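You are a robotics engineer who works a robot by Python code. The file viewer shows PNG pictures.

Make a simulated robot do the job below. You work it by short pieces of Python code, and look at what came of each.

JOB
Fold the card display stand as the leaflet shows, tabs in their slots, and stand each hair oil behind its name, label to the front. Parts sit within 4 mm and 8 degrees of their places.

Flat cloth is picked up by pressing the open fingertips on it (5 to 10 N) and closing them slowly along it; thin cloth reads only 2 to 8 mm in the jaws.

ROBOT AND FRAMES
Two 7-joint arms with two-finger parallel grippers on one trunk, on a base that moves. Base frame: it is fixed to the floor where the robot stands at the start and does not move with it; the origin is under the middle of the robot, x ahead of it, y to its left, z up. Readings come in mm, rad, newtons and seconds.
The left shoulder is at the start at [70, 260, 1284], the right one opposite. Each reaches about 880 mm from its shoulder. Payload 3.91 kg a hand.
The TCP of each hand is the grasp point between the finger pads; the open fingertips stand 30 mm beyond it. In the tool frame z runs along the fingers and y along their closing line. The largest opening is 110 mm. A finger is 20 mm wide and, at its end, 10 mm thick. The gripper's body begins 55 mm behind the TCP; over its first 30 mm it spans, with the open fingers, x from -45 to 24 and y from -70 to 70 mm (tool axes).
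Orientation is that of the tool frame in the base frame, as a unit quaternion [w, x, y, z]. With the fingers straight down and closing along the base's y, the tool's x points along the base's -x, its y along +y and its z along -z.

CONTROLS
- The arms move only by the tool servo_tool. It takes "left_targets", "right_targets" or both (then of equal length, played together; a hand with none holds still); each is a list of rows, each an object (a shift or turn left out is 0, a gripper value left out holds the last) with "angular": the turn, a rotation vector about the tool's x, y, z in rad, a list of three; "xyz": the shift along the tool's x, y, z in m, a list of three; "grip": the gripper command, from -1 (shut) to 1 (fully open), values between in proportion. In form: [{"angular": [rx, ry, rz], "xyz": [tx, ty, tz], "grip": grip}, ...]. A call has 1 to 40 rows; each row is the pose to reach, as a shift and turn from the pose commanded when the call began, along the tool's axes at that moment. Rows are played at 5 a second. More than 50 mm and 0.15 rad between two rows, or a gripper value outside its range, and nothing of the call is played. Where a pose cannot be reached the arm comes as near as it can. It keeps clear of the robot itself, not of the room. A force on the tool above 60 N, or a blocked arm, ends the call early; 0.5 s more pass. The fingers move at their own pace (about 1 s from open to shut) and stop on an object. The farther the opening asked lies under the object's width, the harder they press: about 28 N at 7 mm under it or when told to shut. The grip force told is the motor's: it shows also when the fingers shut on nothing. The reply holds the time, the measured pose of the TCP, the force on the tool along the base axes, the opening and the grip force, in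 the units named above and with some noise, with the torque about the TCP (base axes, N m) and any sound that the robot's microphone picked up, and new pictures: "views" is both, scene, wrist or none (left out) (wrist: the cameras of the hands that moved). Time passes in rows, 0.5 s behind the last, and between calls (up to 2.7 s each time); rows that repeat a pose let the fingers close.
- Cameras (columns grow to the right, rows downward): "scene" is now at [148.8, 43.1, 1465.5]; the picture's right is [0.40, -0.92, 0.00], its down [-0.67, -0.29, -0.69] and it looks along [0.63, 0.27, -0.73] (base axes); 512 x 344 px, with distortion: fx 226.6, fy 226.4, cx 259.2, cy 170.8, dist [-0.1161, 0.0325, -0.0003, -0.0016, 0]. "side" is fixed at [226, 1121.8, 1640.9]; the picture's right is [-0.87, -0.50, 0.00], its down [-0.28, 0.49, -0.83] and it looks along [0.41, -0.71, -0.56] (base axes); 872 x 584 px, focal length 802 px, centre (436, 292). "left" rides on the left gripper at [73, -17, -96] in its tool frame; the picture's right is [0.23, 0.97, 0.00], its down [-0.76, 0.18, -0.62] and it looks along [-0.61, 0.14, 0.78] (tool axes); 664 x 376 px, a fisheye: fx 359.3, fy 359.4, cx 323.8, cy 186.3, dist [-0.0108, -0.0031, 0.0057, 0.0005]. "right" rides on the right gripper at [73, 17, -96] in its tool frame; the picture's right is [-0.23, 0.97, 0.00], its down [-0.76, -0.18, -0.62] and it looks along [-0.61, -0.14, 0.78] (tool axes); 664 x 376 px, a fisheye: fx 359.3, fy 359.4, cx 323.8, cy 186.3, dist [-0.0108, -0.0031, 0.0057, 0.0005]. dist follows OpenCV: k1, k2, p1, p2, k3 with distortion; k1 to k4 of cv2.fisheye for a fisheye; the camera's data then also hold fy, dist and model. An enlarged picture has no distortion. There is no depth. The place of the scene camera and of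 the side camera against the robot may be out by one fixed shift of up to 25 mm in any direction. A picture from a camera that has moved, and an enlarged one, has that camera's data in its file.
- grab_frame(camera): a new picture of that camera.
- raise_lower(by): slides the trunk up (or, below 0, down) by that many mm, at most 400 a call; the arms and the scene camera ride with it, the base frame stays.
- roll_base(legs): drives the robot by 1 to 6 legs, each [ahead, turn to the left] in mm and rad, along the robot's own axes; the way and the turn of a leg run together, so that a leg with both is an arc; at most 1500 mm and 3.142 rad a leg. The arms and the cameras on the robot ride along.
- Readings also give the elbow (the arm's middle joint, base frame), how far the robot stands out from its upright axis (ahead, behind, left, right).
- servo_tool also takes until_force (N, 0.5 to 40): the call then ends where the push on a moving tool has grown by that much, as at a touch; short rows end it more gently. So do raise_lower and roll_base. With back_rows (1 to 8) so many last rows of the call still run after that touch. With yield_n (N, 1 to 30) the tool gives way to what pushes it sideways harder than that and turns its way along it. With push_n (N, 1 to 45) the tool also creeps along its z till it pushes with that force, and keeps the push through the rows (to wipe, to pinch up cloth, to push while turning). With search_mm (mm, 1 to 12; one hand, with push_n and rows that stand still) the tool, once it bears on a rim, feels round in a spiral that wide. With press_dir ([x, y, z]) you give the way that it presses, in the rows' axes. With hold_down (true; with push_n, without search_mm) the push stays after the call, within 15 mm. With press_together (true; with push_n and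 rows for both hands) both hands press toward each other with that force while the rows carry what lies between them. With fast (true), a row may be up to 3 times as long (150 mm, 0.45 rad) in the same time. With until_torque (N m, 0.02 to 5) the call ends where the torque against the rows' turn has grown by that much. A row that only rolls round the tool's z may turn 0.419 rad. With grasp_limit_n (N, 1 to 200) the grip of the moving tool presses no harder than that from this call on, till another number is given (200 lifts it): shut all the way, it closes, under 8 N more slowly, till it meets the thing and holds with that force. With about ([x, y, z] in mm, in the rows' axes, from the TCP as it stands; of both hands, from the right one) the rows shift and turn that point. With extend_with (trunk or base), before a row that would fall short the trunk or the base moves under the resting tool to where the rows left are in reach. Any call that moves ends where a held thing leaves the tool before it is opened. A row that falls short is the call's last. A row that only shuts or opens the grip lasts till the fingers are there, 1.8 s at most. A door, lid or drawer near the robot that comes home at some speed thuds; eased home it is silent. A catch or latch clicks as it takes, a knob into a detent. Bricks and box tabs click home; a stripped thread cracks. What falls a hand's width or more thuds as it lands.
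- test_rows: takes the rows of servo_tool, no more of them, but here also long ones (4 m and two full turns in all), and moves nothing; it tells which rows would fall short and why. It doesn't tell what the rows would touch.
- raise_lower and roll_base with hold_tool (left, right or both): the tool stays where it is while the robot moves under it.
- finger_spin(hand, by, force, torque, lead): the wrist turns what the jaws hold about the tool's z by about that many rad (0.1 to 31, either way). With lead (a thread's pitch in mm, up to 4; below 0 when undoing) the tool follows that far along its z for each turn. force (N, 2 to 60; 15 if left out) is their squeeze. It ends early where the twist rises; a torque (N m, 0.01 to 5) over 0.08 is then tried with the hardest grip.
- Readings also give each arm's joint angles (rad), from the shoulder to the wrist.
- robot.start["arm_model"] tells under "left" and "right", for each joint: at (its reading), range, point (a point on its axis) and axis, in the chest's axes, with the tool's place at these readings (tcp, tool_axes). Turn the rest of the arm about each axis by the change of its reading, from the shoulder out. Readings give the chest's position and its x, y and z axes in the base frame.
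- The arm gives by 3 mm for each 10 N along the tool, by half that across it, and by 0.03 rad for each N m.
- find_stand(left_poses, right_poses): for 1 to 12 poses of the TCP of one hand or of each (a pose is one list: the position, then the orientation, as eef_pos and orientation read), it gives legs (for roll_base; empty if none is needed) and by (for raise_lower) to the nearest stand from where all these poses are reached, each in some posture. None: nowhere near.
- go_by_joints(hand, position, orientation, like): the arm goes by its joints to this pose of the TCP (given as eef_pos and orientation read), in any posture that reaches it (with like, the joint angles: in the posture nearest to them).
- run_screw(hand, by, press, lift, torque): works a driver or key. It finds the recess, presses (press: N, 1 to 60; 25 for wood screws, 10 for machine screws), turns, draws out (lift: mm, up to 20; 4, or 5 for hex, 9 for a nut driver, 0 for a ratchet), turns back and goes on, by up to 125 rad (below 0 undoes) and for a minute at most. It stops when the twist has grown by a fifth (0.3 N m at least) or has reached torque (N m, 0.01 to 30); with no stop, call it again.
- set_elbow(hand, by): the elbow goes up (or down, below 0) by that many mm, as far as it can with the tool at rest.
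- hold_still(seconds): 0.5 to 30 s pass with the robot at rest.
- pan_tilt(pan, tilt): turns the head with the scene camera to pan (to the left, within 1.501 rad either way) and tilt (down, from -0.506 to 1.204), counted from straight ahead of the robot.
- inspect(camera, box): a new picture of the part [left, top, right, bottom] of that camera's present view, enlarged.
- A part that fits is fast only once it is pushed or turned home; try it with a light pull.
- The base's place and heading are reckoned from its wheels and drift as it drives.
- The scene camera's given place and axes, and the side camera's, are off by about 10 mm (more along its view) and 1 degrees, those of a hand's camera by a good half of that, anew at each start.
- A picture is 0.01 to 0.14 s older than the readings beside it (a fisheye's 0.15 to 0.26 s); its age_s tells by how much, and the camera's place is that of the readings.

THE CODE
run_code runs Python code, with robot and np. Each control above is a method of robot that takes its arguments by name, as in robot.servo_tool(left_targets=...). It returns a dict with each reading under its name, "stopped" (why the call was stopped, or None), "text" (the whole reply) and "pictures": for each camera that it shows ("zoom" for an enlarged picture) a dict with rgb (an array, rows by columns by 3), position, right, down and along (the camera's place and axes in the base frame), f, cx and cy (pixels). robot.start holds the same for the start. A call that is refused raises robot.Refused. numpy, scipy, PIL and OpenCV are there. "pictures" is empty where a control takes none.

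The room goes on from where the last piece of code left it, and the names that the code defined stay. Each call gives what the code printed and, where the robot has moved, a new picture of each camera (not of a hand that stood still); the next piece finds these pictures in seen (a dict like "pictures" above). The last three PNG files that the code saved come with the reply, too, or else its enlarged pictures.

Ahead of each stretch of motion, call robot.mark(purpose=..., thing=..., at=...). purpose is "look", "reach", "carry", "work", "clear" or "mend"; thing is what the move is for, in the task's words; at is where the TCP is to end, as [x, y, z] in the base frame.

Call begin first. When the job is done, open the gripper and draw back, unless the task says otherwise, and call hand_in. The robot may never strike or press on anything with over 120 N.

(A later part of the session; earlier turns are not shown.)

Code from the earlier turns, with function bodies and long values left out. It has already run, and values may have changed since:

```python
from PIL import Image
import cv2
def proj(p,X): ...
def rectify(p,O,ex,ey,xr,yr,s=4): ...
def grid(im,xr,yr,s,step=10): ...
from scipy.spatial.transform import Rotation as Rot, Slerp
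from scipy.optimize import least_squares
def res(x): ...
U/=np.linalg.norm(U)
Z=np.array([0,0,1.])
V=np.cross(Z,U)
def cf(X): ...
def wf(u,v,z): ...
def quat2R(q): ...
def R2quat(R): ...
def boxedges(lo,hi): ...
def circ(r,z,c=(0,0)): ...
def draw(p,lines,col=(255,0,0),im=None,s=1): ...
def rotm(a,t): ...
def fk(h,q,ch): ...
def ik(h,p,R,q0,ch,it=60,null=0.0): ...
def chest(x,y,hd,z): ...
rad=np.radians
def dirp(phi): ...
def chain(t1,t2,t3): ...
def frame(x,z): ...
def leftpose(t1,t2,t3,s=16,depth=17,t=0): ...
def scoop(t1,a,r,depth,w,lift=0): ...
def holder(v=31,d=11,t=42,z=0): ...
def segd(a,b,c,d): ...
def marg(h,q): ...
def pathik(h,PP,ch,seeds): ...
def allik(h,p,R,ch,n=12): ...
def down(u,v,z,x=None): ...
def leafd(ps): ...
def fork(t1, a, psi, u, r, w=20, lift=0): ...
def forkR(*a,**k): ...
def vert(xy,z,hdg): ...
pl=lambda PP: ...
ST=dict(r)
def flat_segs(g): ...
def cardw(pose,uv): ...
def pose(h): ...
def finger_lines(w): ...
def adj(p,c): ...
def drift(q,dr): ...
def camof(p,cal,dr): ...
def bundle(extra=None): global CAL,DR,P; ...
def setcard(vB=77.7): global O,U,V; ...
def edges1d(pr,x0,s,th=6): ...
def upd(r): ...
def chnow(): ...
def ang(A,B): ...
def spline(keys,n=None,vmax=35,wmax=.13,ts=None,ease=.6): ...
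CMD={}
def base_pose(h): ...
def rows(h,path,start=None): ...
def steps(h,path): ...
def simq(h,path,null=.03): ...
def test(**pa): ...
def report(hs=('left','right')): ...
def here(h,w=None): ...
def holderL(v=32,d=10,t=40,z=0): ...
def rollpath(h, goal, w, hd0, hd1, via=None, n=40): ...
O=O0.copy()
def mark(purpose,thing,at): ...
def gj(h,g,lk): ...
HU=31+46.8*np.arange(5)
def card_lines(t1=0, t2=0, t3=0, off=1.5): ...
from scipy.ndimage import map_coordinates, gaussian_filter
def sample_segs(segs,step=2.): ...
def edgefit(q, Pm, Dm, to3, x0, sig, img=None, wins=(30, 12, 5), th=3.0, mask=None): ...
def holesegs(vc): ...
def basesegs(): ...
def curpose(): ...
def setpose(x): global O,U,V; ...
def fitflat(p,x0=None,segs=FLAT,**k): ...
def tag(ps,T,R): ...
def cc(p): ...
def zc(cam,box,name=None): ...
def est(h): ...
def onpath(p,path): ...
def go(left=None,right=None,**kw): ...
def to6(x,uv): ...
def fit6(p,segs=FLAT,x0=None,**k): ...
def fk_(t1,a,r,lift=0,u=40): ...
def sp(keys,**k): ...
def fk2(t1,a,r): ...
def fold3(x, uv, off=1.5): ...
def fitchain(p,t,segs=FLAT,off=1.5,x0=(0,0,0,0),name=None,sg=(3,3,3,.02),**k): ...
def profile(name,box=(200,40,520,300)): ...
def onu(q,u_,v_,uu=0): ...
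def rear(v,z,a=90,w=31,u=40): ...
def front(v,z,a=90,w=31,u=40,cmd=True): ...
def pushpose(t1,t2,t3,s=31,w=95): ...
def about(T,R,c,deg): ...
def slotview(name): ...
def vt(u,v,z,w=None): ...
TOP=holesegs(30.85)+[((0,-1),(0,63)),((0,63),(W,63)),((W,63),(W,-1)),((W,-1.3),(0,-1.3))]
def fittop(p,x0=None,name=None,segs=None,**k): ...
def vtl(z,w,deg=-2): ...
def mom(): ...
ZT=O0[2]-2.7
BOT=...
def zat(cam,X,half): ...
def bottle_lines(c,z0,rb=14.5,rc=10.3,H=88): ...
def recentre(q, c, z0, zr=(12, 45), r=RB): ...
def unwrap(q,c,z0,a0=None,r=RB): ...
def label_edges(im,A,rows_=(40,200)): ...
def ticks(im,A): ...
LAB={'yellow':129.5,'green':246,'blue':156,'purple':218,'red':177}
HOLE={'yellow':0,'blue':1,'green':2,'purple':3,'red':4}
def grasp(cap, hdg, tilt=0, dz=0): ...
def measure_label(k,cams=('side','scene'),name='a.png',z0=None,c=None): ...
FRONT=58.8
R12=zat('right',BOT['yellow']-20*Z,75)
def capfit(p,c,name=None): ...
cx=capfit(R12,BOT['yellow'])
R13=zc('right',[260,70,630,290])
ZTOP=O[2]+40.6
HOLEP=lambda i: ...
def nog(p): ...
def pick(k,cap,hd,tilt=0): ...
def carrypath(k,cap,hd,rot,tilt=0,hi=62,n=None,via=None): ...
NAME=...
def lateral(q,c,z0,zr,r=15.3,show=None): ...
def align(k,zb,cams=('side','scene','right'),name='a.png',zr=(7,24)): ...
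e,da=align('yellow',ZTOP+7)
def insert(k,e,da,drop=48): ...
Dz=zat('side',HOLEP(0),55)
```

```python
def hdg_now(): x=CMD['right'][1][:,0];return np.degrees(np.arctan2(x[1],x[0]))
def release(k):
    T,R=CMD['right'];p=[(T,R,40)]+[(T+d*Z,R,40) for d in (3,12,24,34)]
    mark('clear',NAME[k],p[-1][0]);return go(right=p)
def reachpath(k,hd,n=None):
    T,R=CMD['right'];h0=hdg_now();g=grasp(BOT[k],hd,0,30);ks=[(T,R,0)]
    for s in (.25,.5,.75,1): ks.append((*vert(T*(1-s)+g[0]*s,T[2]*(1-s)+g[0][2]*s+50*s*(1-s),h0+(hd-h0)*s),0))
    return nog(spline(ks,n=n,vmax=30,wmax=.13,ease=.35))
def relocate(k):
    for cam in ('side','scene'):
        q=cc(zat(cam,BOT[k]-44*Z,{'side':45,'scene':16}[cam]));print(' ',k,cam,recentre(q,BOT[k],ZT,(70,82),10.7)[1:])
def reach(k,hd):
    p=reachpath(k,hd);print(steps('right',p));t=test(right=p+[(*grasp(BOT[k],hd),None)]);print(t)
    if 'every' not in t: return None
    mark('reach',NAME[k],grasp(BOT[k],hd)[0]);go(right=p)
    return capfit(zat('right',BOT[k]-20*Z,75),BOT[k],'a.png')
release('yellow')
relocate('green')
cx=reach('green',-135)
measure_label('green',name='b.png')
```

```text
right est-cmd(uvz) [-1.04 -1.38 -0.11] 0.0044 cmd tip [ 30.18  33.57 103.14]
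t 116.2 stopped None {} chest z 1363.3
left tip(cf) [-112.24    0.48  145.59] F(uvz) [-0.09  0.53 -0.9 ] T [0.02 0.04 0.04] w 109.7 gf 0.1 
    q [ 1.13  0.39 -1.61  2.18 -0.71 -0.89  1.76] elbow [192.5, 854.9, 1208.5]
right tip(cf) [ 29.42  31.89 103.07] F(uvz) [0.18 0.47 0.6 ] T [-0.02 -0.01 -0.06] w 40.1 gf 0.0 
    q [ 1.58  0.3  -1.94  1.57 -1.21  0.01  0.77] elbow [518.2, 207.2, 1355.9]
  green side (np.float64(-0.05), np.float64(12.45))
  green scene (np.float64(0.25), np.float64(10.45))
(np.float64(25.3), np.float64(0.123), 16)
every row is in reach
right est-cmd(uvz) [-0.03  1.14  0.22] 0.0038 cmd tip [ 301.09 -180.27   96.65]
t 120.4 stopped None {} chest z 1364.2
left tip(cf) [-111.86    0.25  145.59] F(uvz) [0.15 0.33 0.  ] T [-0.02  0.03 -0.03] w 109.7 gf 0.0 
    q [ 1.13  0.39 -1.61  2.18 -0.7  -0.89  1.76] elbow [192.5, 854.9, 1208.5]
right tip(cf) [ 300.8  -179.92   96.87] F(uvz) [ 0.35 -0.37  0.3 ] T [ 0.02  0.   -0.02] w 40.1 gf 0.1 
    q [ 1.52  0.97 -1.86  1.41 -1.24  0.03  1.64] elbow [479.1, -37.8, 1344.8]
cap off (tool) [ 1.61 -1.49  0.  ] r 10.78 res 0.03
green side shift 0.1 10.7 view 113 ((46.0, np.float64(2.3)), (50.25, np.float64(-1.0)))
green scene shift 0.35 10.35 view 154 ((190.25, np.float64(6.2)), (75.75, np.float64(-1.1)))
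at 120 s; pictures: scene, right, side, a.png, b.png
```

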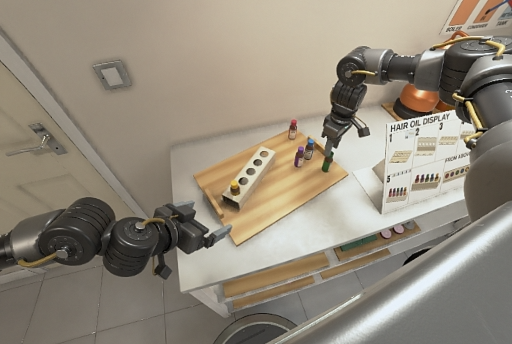

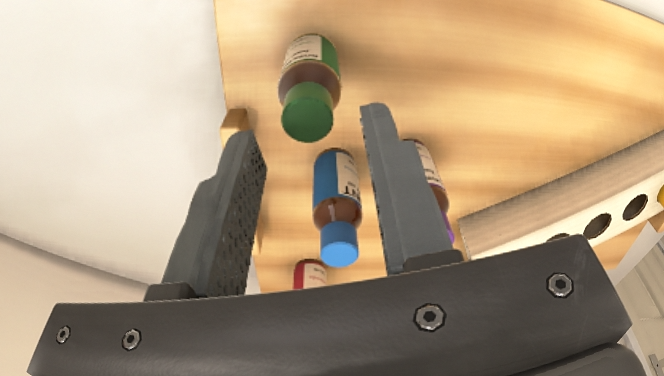

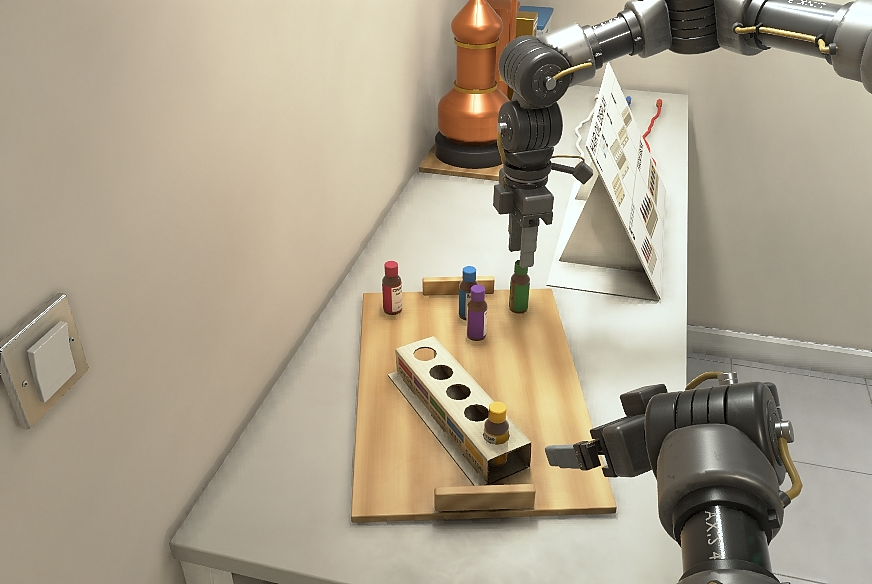

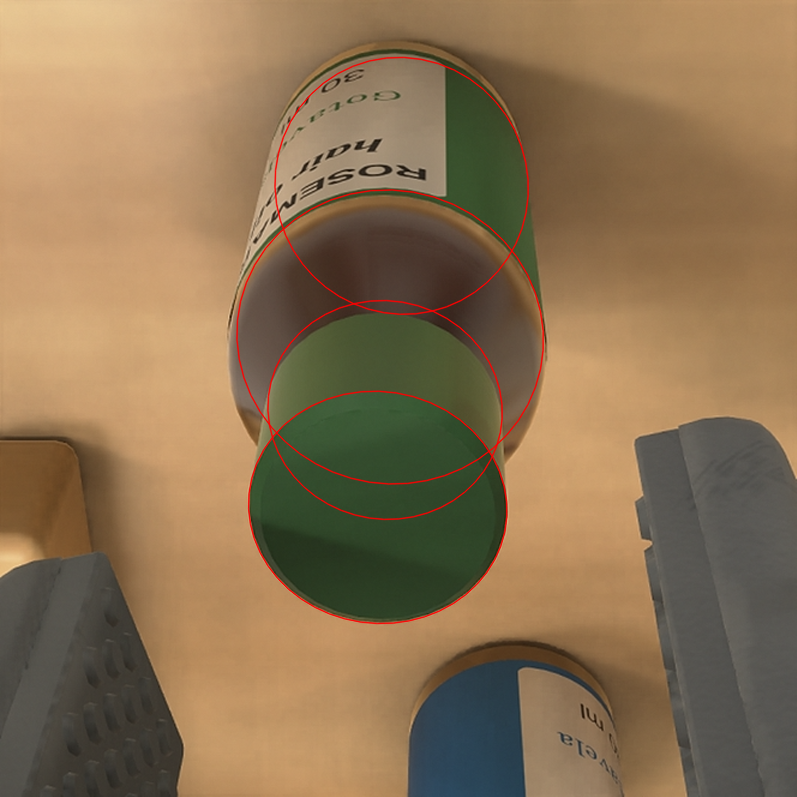

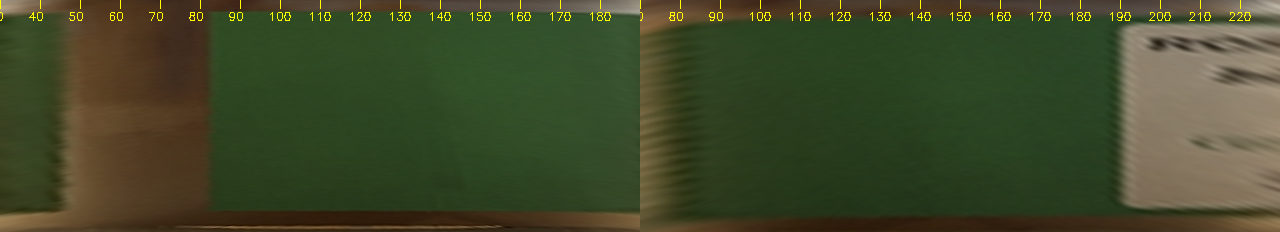

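```python
NOW={k:v.copy() for k,v in BOT.items()};NOW['yellow']=HOLEP(0)
def clear_of(k,p): return {j:round(min(np.linalg.norm((a+22*b[:,2]-c)[:2]) for a,b,_ in p)) for j,c in NOW.items() if j!=k}
def pick_carry(k,cx,hd,rot,via=None,tilt=0):
    pick(k,cx,hd,tilt)
    if not 17<ST['right_width']<24: print('no grip');return
    p=carrypath(k,cx,hd,rot,tilt,via=via);cl=clear_of(k,p);print(steps('right',p),cl);t=test(right=p);print(t)
    if 'every' not in t or min(cl.values())<43: return
    mark('carry',NAME[k],p[-1][0]-48*Z);r=go(right=p)
    Dz=zat('side',HOLEP(HOLE[k])+25*Z,50);Image.fromarray(Dz['rgb']).save('b.png')
    return align(k,ZTOP+7)
res_=pick_carry('green',cx,-135,173.3,via=(570,210))
```

```text
right est-cmd(uvz) [-1.01 -0.09  0.5 ] 0.0051 cmd tip [ 302.17 -182.18   66.65]
t 123.3 stopped None {'left_mean force': [0.41, 0.14, -0.05], 'right_mean force': [0.02, -0.19, 0.34]} chest z 1364.2
left tip(cf) [-111.97    0.42  145.49] F(uvz) [-0.04  0.45  0.1 ] T [-0.02  0.02 -0.04] w 109.7 gf 0.0 
    q [ 1.13  0.39 -1.61  2.18 -0.7  -0.89  1.76] elbow [192.5, 854.9, 1208.5]
right tip(cf) [ 300.96 -182.69   66.77] F(uvz) [ 0.47 -0.18  0.  ] T [ 0.02 -0.03  0.  ] w 20.7 gf 13.7 
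    q [ 1.46  0.96 -1.86  1.37 -1.18  0.02  1.61] elbow [477.1, -33.2, 1328.3]
(np.float64(18.8), np.float64(0.134), 26) {'yellow': 94, 'blue': 85, 'purple': 68, 'red': 205}
every row is in reach
right est-cmd(uvz) [-0.93 -0.33  0.89] 0.0045 cmd tip [125.2   32.3  117.85]
t 129.1 stopped None {} chest z 1364.2
left tip(cf) [-111.93    0.56  145.59] F(uvz) [-0.33  0.73  0.  ] T [-0.01 -0.02 -0.01] w 109.7 gf 0.0 
    q [ 1.13  0.39 -1.61  2.18 -0.7  -0.89  1.76] elbow [192.5, 854.9, 1208.5]
right tip(cf) [124.33  31.68 118.57] F(uvz) [ 0.41 -0.1  -1.1 ] T [ 0.01 -0.    0.02] w 20.7 gf 13.8 
    q [ 1.7   0.36 -2.14  1.4  -1.07  0.21 -0.78] elbow [518.5, 185.4, 1391.8]
  side hole [125.03  33.07  40.6 ] yaw 58.8 (385, 309, 0.54) across [-0.51 -0.86] off 1.1 r 15.7
  scene hole [124.28  32.94  40.6 ] yaw 58.8 (337, 311, 0.45) across [ 0.57 -0.82] off -0.7 r 15.11
  right hole [126.84  32.57  40.6 ] yaw 58.7 (203, 140, 0.64) across [-0.81  0.59] off 2.1 r 15.69
  res [ 0.15 -0.43 -0.39]
  bottle-hole (u,v) [-2.21 -0.14]
  label edge (115.75, np.float64(-9.7)) -> label minus front 0.5
at 129 s; pictures: scene, right, side, b.png, a.png
```

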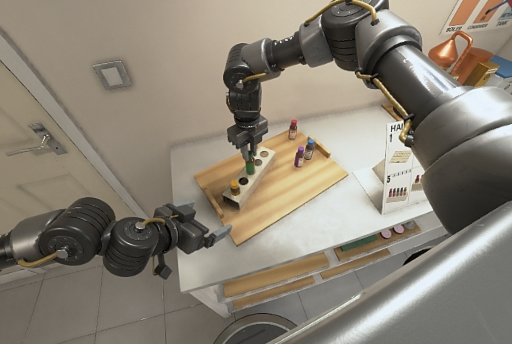

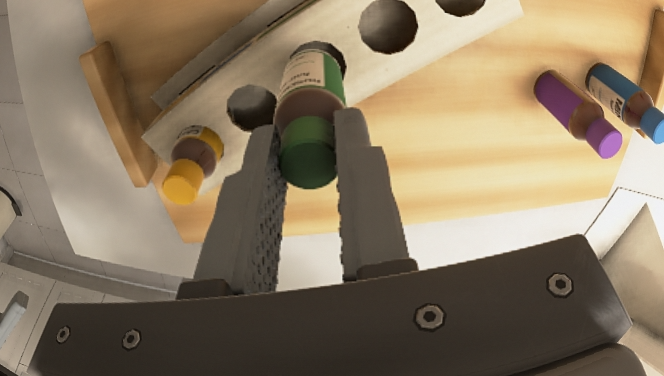

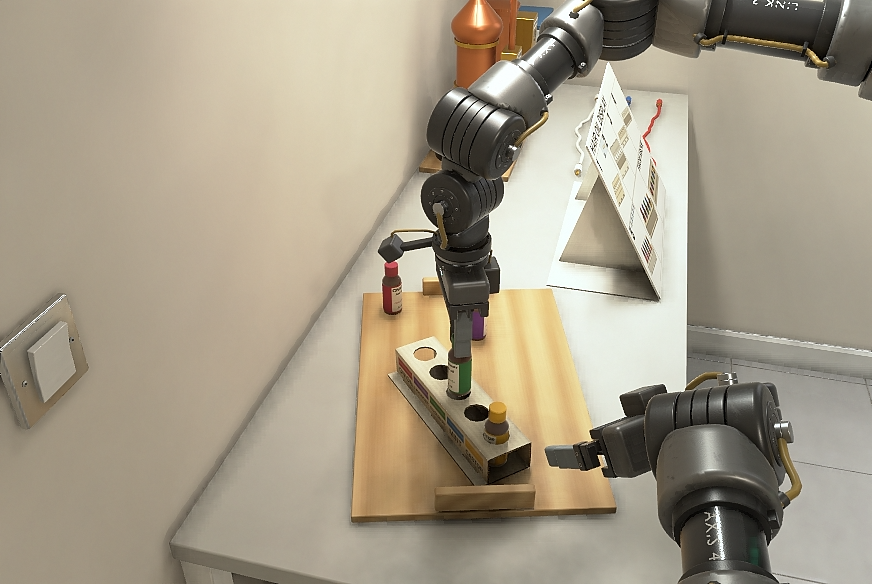

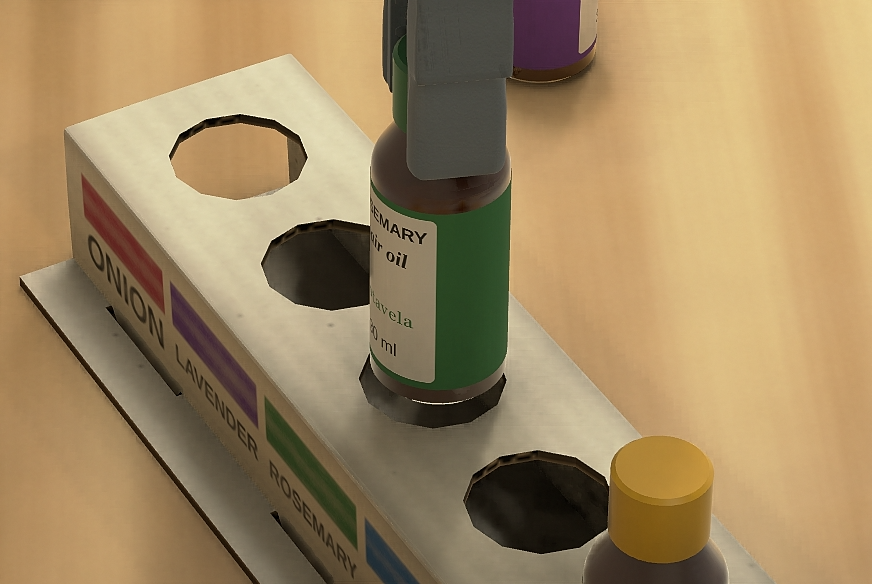

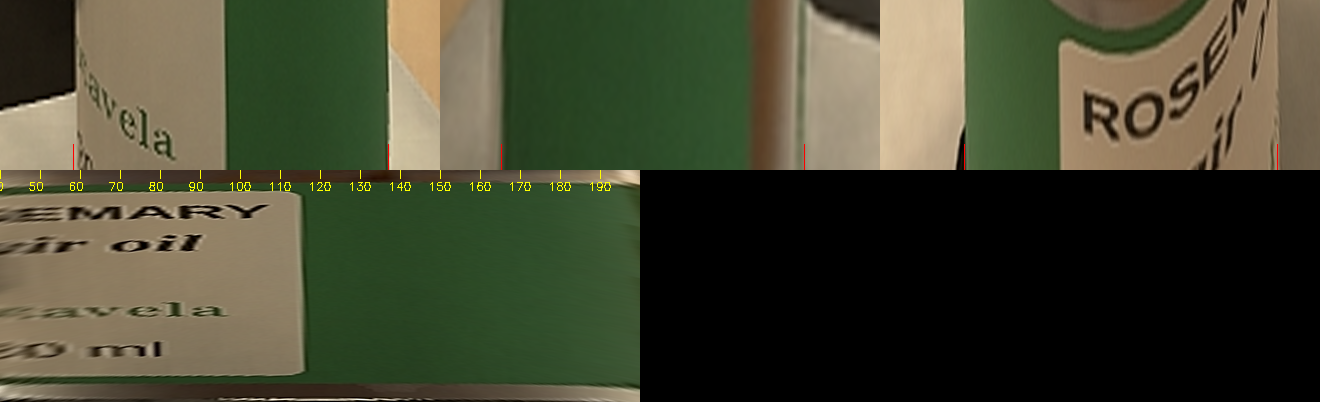

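```python
went=insert('green',*res_)
if went>45:
    release('green');NOW['green']=HOLEP(2)
    cx=reach('purple',75)
    measure_label('purple',name='b.png')
```

```text
right est-cmd(uvz) [-0.15  0.09 -0.  ] 0.0113 cmd tip [127.41  32.45  70.27]
t 133.0 stopped stopped in row 17 (right hand): the force on the tool changed by as much as was asked; the commanded pose now lies on the row's line, as far along as the tool got {} chest z 1364.2
left tip(cf) [-112.02    0.5   145.49] F(uvz) [-0.69  0.16  0.7 ] T [ 0.    0.01 -0.02] w 109.7 gf 0.0 
    q [ 1.13  0.39 -1.61  2.18 -0.7  -0.89  1.76] elbow [192.5, 854.9, 1208.5]
right tip(cf) [127.12  32.66  70.07] F(uvz) [-0.47  0.18 -1.  ] T [0.   0.   0.03] w 20.7 gf 14.2 
    q [ 1.6   0.34 -2.16  1.31 -1.01  0.17 -0.82] elbow [521.4, 190.7, 1357.3]
went down 47.6
right est-cmd(uvz) [-0.49  0.02 -0.13] 0.0113 cmd tip [127.41  32.45 104.27]
t 135.0 stopped None {} chest z 1364.2
left tip(cf) [-112.1     0.45  145.59] F(uvz) [-0.54 -0.45  1.  ] T [-0.02 -0.   -0.02] w 109.7 gf 0.0 
    q [ 1.13  0.39 -1.61  2.18 -0.7  -0.89  1.76] elbow [192.5, 854.9, 1208.5]
right tip(cf) [127.06  32.38 103.67] F(uvz) [0.09 0.05 0.2 ] T [0.01 0.01 0.03] w 39.5 gf 0.0 
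    q [ 1.66  0.35 -2.14  1.36 -1.06  0.19 -0.8 ] elbow [521.7, 184.8, 1380.0]
(np.float64(27.1), np.float64(0.095), 8)
every row is in reach
right est-cmd(uvz) [-0.7  -1.31 -0.65] 0.0045 cmd tip [270.79 -82.79  96.68]
t 137.2 stopped None {} chest z 1364.6
left tip(cf) [-112.21    0.62  145.49] F(uvz) [0.39 0.12 0.4 ] T [-0.02  0.03 -0.03] w 109.7 gf 0.1 
    q [ 1.13  0.39 -1.61  2.18 -0.7  -0.89  1.76] elbow [192.5, 854.9, 1208.5]
right tip(cf) [269.46 -83.98  95.77] F(uvz) [-0.53 -0.09  1.  ] T [-0.01 -0.03 -0.02] w 39.5 gf 0.0 
    q [ 1.66  0.68 -2.19  1.31 -1.04  0.21 -1.82] elbow [511.5, 59.9, 1373.4]
cap off (tool) [-0.98  1.39  0.  ] r 10.86 res 0.09
purple side shift 0.05 10.85 view 116 ((162.0, np.float64(9.3)), (51.0, np.float64(-2.2)))
purple scene shift -0.15 11.15 view 164 ((160.25, np.float64(7.2)), (163.75, np.float64(-0.9)))
at 137 s; pictures: scene, right, side, a.png, b.png
```

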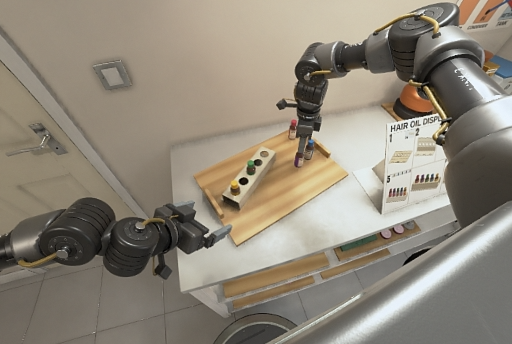

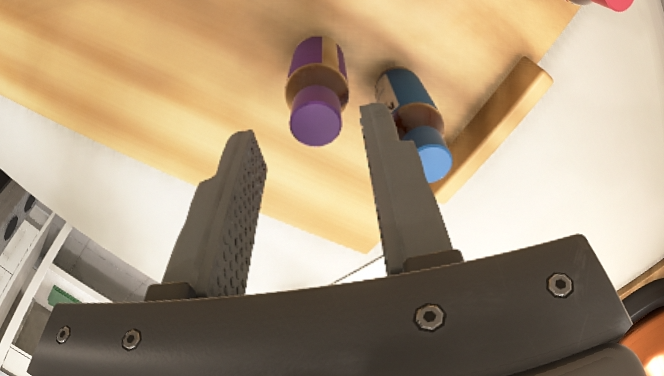

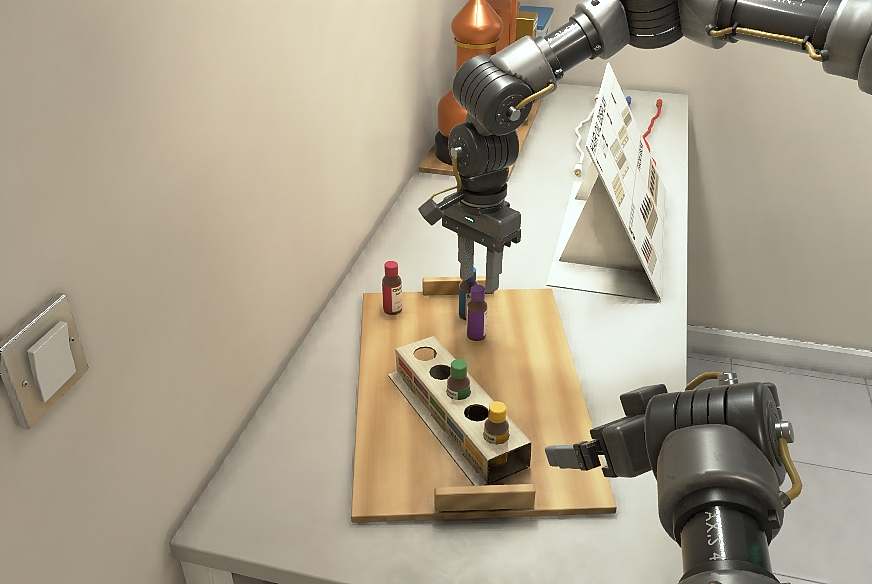

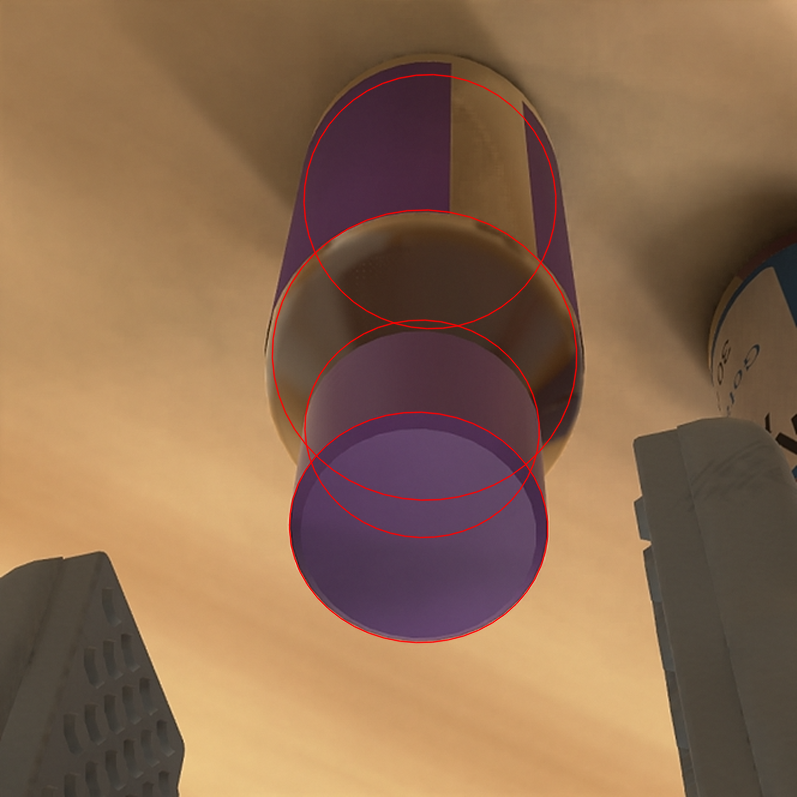

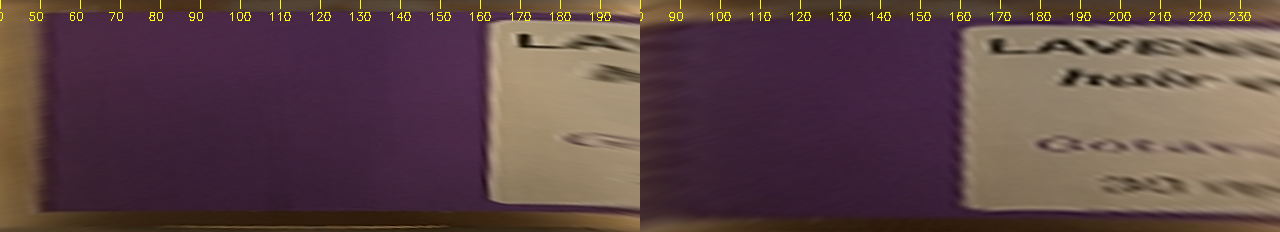

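```python
res_=pick_carry('purple',cx,75,-158.7)
```

```text
right est-cmd(uvz) [ 0.58 -1.32  0.66] 0.0022 cmd tip [272.4  -83.33  66.68]
t 140.0 stopped None {'left_mean force': [0.74, 0.01, 0.67], 'right_mean force': [0.14, -0.2, 0.71]} chest z 1364.6
left tip(cf) [-112.05    0.37  145.59] F(uvz) [-0.12  0.39 -1.1 ] T [ 0.01 -0.02  0.04] w 109.7 gf 0.0 
    q [ 1.13  0.39 -1.61  2.18 -0.7  -0.89  1.76] elbow [192.5, 854.9, 1208.5]
right tip(cf) [272.36 -84.32  67.37] F(uvz) [0.65 0.28 0.7 ] T [0.01 0.04 0.  ] w 21.0 gf 12.7 
    q [ 1.6   0.67 -2.19  1.25 -1.    0.2  -1.84] elbow [518.6, 65.4, 1349.3]
(np.float64(14.2), np.float64(0.133), 24) {'yellow': 140, 'green': 47, 'blue': 53, 'red': 148}
every row is in reach
right est-cmd(uvz) [-0.27 -0.48 -0.24] 0.0043 cmd tip [172.    32.68 117.88]
t 145.3 stopped None {} chest z 1364.4
left tip(cf) [-111.88    0.47  145.49] F(uvz) [ 0.64 -0.08 -0.2 ] T [0.01 0.02 0.  ] w 109.7 gf 0.1 
    q [ 1.13  0.39 -1.61  2.18 -0.7  -0.89  1.76] elbow [192.5, 854.9, 1208.5]
right tip(cf) [171.61  33.35 117.47] F(uvz) [-0.25 -0.74 -1.  ] T [ 0.04 -0.   -0.01] w 20.9 gf 13.2 
    q [ 1.59  0.41 -1.95  1.2  -1.23  0.15  1.1 ] elbow [522.4, 165.2, 1359.6]
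  side hole [172.04  33.4   40.6 ] yaw 58.6 (283, 247, 0.52) across [-0.48 -0.88] off 2.5 r 15.6
  scene hole [170.98  32.99  40.6 ] yaw 58.9 (275, 262, 0.49) across [ 0.52 -0.85] off 1.5 r 15.11
  right hole [173.64  34.97  40.6 ] yaw 58.7 (218, 154, 0.97) across [0.94 0.33] off -1.95 r 16.06
  res [ 0.12 -0.08  0.1 ]
  bottle-hole (u,v) [-1.13 -2.36]
  label edge (113.5, np.float64(-9.0)) -> label minus front -1.6
at 145 s; pictures: scene, right, side, b.png, a.png
```

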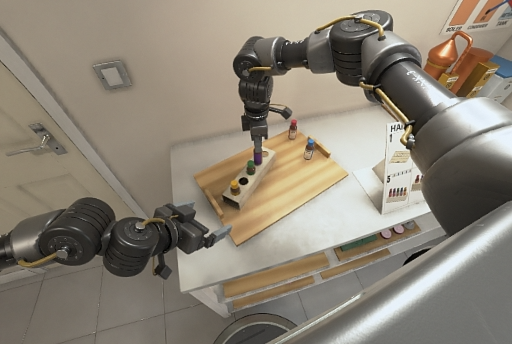

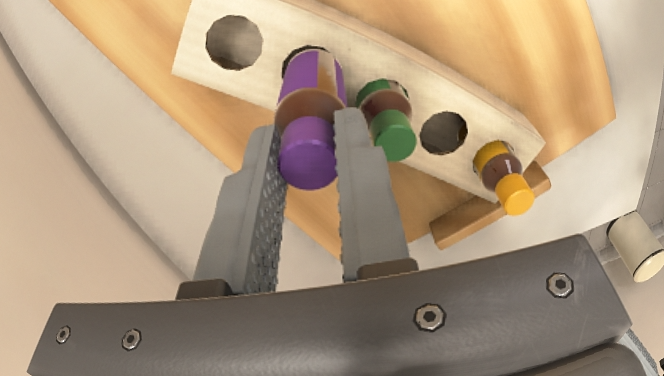

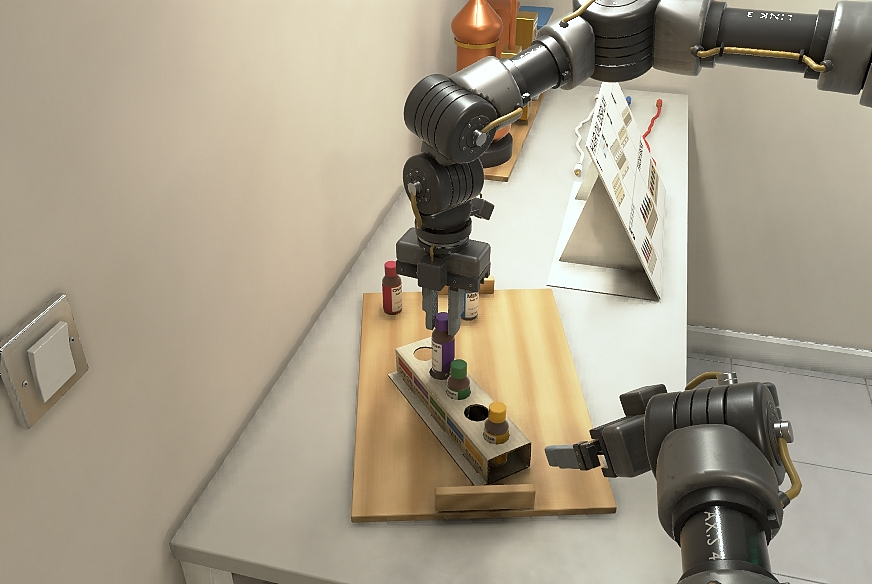

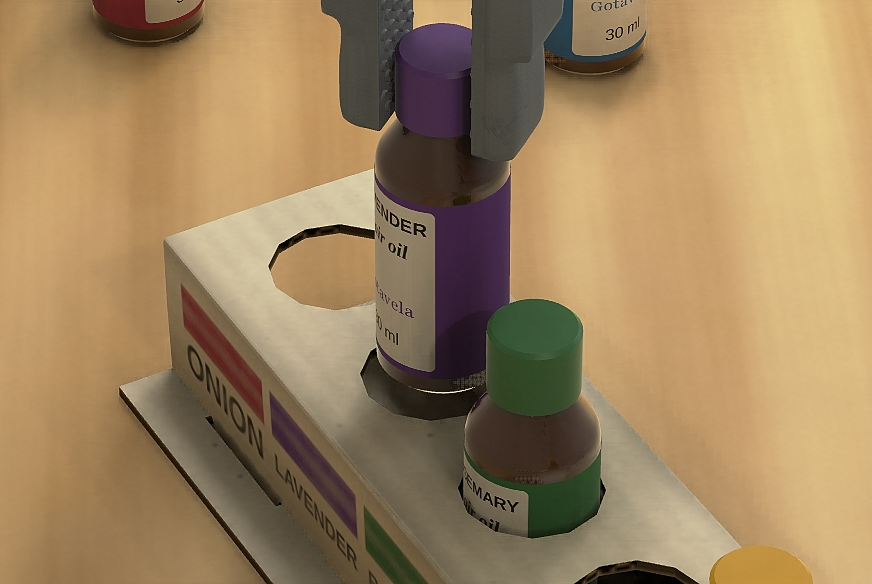

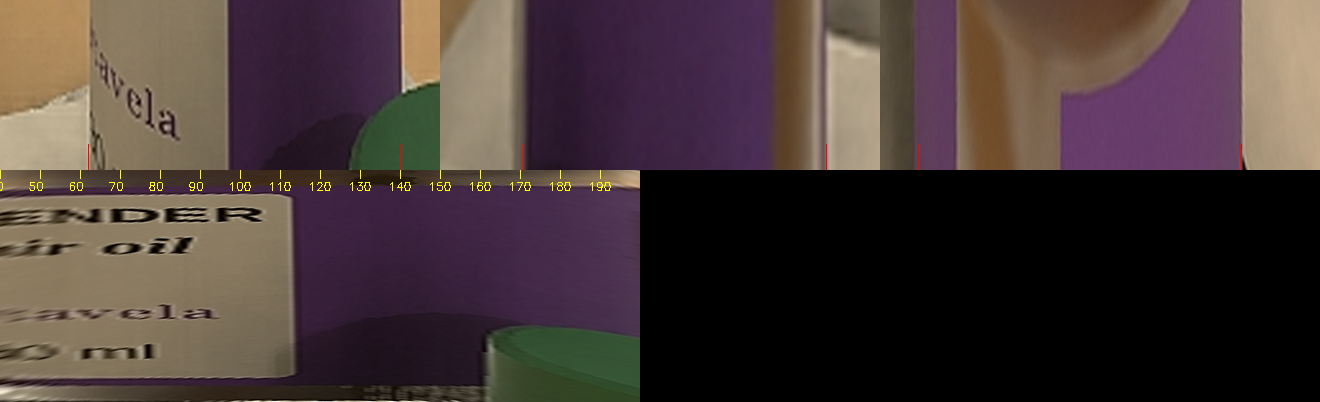

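```python
went=insert('purple',*res_)
if went>45:
    release('purple');NOW['purple']=HOLEP(3)
    cx=reach('blue',28)
    measure_label('blue',name='b.png')
```

```text
right est-cmd(uvz) [-0.31 -1.21 -0.  ] 0.0034 cmd tip [173.13  35.04  70.18]
t 149.3 stopped stopped in row 17 (right hand): the force on the tool changed by as much as was asked; the commanded pose now lies on the row's line, as far along as the tool got {} chest z 1364.4
left tip(cf) [-112.19    0.4   145.59] F(uvz) [0.16 0.69 0.5 ] T [ 0.01  0.03 -0.02] w 109.7 gf 0.0 
    q [ 1.13  0.39 -1.61  2.18 -0.7  -0.89  1.76] elbow [192.5, 854.9, 1208.5]
right tip(cf) [172.19  33.94  70.27] F(uvz) [-0.77  0.11  1.1 ] T [-0.03 -0.02  0.  ] w 20.9 gf 13.8 
    q [ 1.51  0.38 -1.97  1.1  -1.16  0.14  1.02] elbow [519.0, 179.1, 1327.3]
went down 47.7
right est-cmd(uvz) [-1.62 -1.05 -1.21] 0.0028 cmd tip [173.13  35.04 104.18]
t 150.9 stopped None {} chest z 1364.4
left tip(cf) [-112.19    0.4   145.59] F(uvz) [0.18 0.47 0.2 ] T [0.02 0.03 0.02] w 109.7 gf 0.0 
    q [ 1.13  0.39 -1.61  2.18 -0.7  -0.89  1.76] elbow [192.5, 854.9, 1208.5]
right tip(cf) [171.76  34.32 103.27] F(uvz) [ 0.64 -0.66 -0.9 ] T [-0.01 -0.02 -0.01] w 39.9 gf 0.1 
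    q [ 1.56  0.4  -1.95  1.16 -1.22  0.14  1.05] elbow [523.4, 173.4, 1348.9]
(np.float64(13.1), np.float64(0.125), 18)
every row is in reach
right est-cmd(uvz) [ 0.    0.02 -0.91] 0.0067 cmd tip [323.09 -98.83  96.63]
t 155.1 stopped None {} chest z 1364.1
left tip(cf) [-111.97    0.42  145.59] F(uvz) [-0.87  0.64 -0.3 ] T [0.01 0.03 0.02] w 109.7 gf 0.1 
    q [ 1.13  0.39 -1.61  2.18 -0.7  -0.89  1.76] elbow [192.5, 854.9, 1208.5]
right tip(cf) [323.63 -98.03  95.87] F(uvz) [ 0.24 -0.2   0.4 ] T [ 0.    0.01 -0.02] w 39.9 gf 0.1 
    q [ 1.61  0.69 -2.15  1.08 -1.09  0.28 -1.21] elbow [514.4, 58.9, 1359.0]
cap off (tool) [-1.41  1.75  0.  ] r 10.87 res 0.1
blue side shift -0.1 10.7 view 117 ((99.5, np.float64(8.2)), (102.0, np.float64(-1.5)))
blue scene shift 0.7 9.9 view 162 ((232.75, np.float64(1.8)), (209.0, np.float64(-5.3)))
at 155 s; pictures: scene, right, side, a.png, b.png
```

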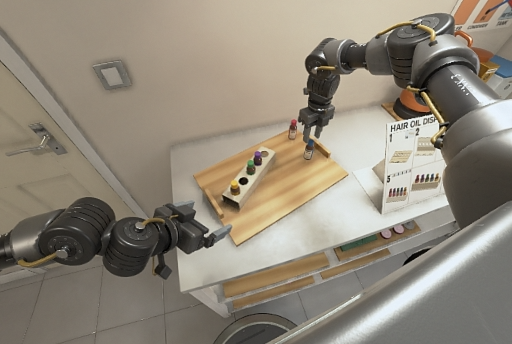

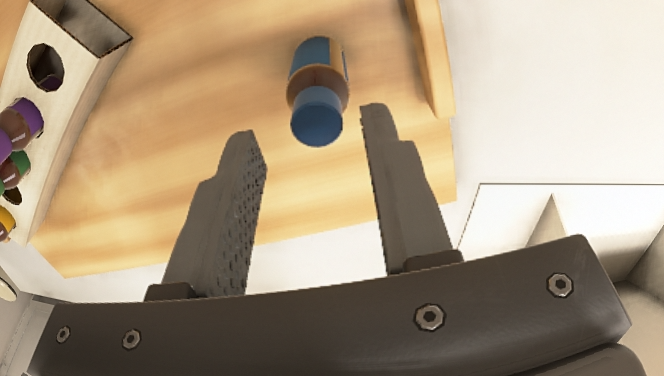

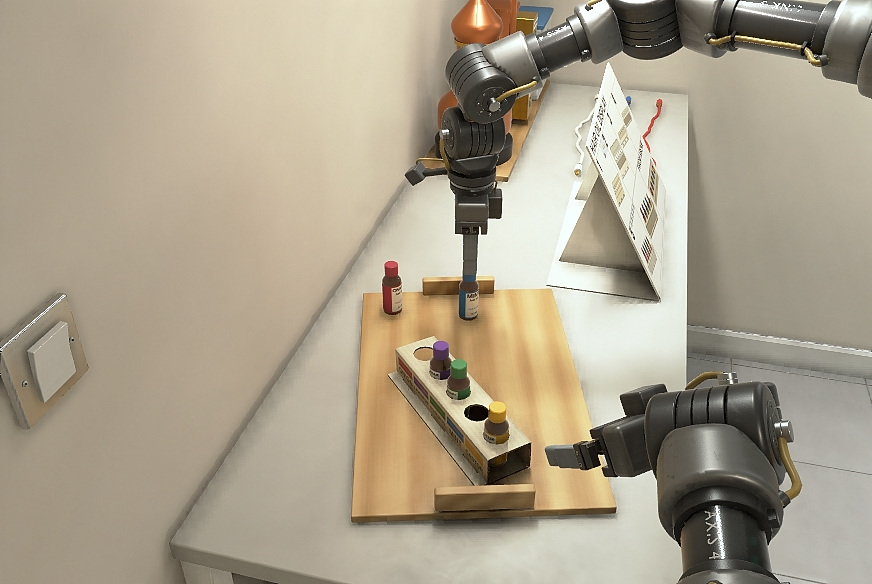

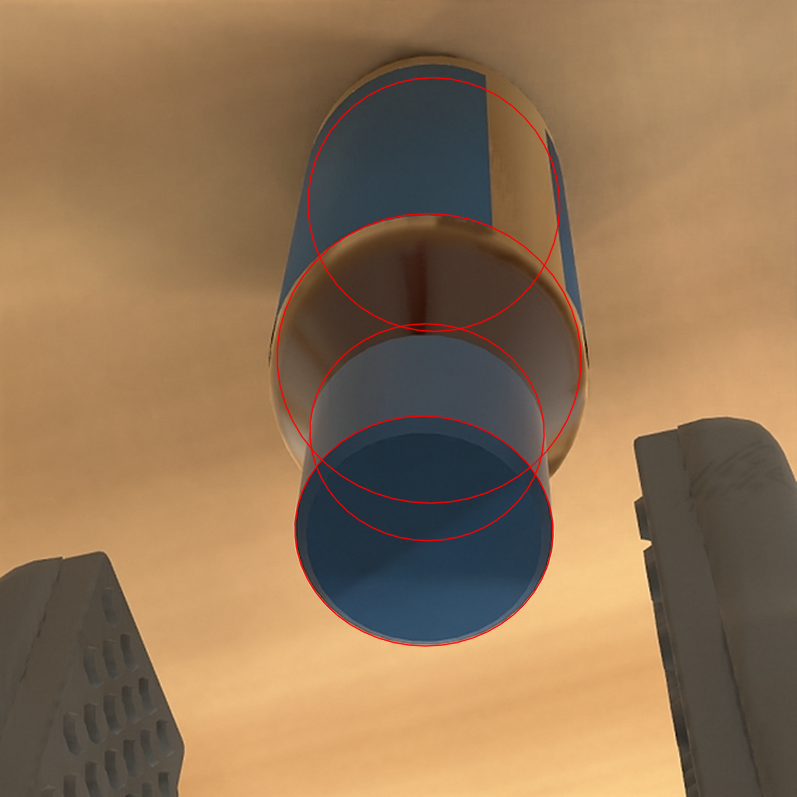

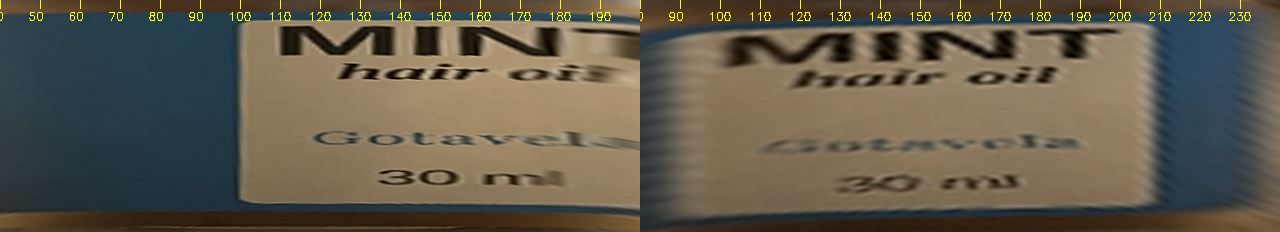

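```python
HOLEP=lambda i:wf(HU[i]+.8,34+(HU[i]-124)*.008,40.6)
res_=pick_carry('blue',cx,28,-96.5,via=wf(95,-80,0)[:2])
```

```text
right est-cmd(uvz) [-0.43  0.09 -1.36] 0.0028 cmd tip [ 323.88 -100.93   66.63]
t 157.9 stopped None {'left_mean force': [0.07, -0.14, 0.1], 'right_mean force': [-0.27, -0.05, 0.4]} chest z 1364.1
left tip(cf) [-112.1     0.45  145.59] F(uvz) [-0.21  0.34 -0.5 ] T [-0.03  0.04 -0.04] w 109.7 gf 0.1 
    q [ 1.13  0.39 -1.61  2.18 -0.7  -0.89  1.76] elbow [192.5, 854.9, 1208.5]
right tip(cf) [323.54 -99.71  65.27] F(uvz) [-0.05 -0.5   1.3 ] T [-0.05  0.03 -0.01] w 22.2 gf 13.4 
    q [ 1.55  0.68 -2.15  1.04 -1.04  0.27 -1.22] elbow [516.7, 64.8, 1340.7]
(np.float64(26.6), np.float64(0.116), 18) {'yellow': 47, 'green': 45, 'purple': 83, 'red': 124}
every row is in reach
right est-cmd(uvz) [-2.22 -0.98 -1.92] 0.0033 cmd tip [ 78.6   33.63 117.83]
t 161.9 stopped None {} chest z 1364.5
left tip(cf) [-111.9     0.69  145.49] F(uvz) [-0.11  0.17  0.6 ] T [-0.01  0.    0.04] w 109.7 gf 0.2 
    q [ 1.13  0.39 -1.61  2.18 -0.7  -0.89  1.76] elbow [192.5, 854.9, 1208.5]
right tip(cf) [ 75.79  33.24 115.57] F(uvz) [-0.39 -0.12 -1.3 ] T [0.01 0.03 0.01] w 22.2 gf 13.8 
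    q [ 1.59  0.36 -1.91  1.48 -1.25  0.05  1.14] elbow [518.6, 183.7, 1360.6]
  side hole [78.6  32.27 40.6 ] yaw 58.9 (289, 256, 0.42) across [-0.53 -0.85] off 1.8 r 15.6
  scene hole [77.95 32.46 40.6 ] yaw 58.9 (272, 252, 0.43) across [ 0.61 -0.79] off -0.2 r 14.91
  right hole [81.08 31.03 40.6 ] yaw 57.1 (78, 68, 0.1) across [0.81 0.59] off -0.5 r 15.42
  res [-0.69  0.26 -0.65]
  bottle-hole (u,v) [-0.88 -0.75]
  label edge (116.0, np.float64(-7.6)) -> label minus front 0.6
at 162 s; pictures: scene, right, side, b.png, a.png
```

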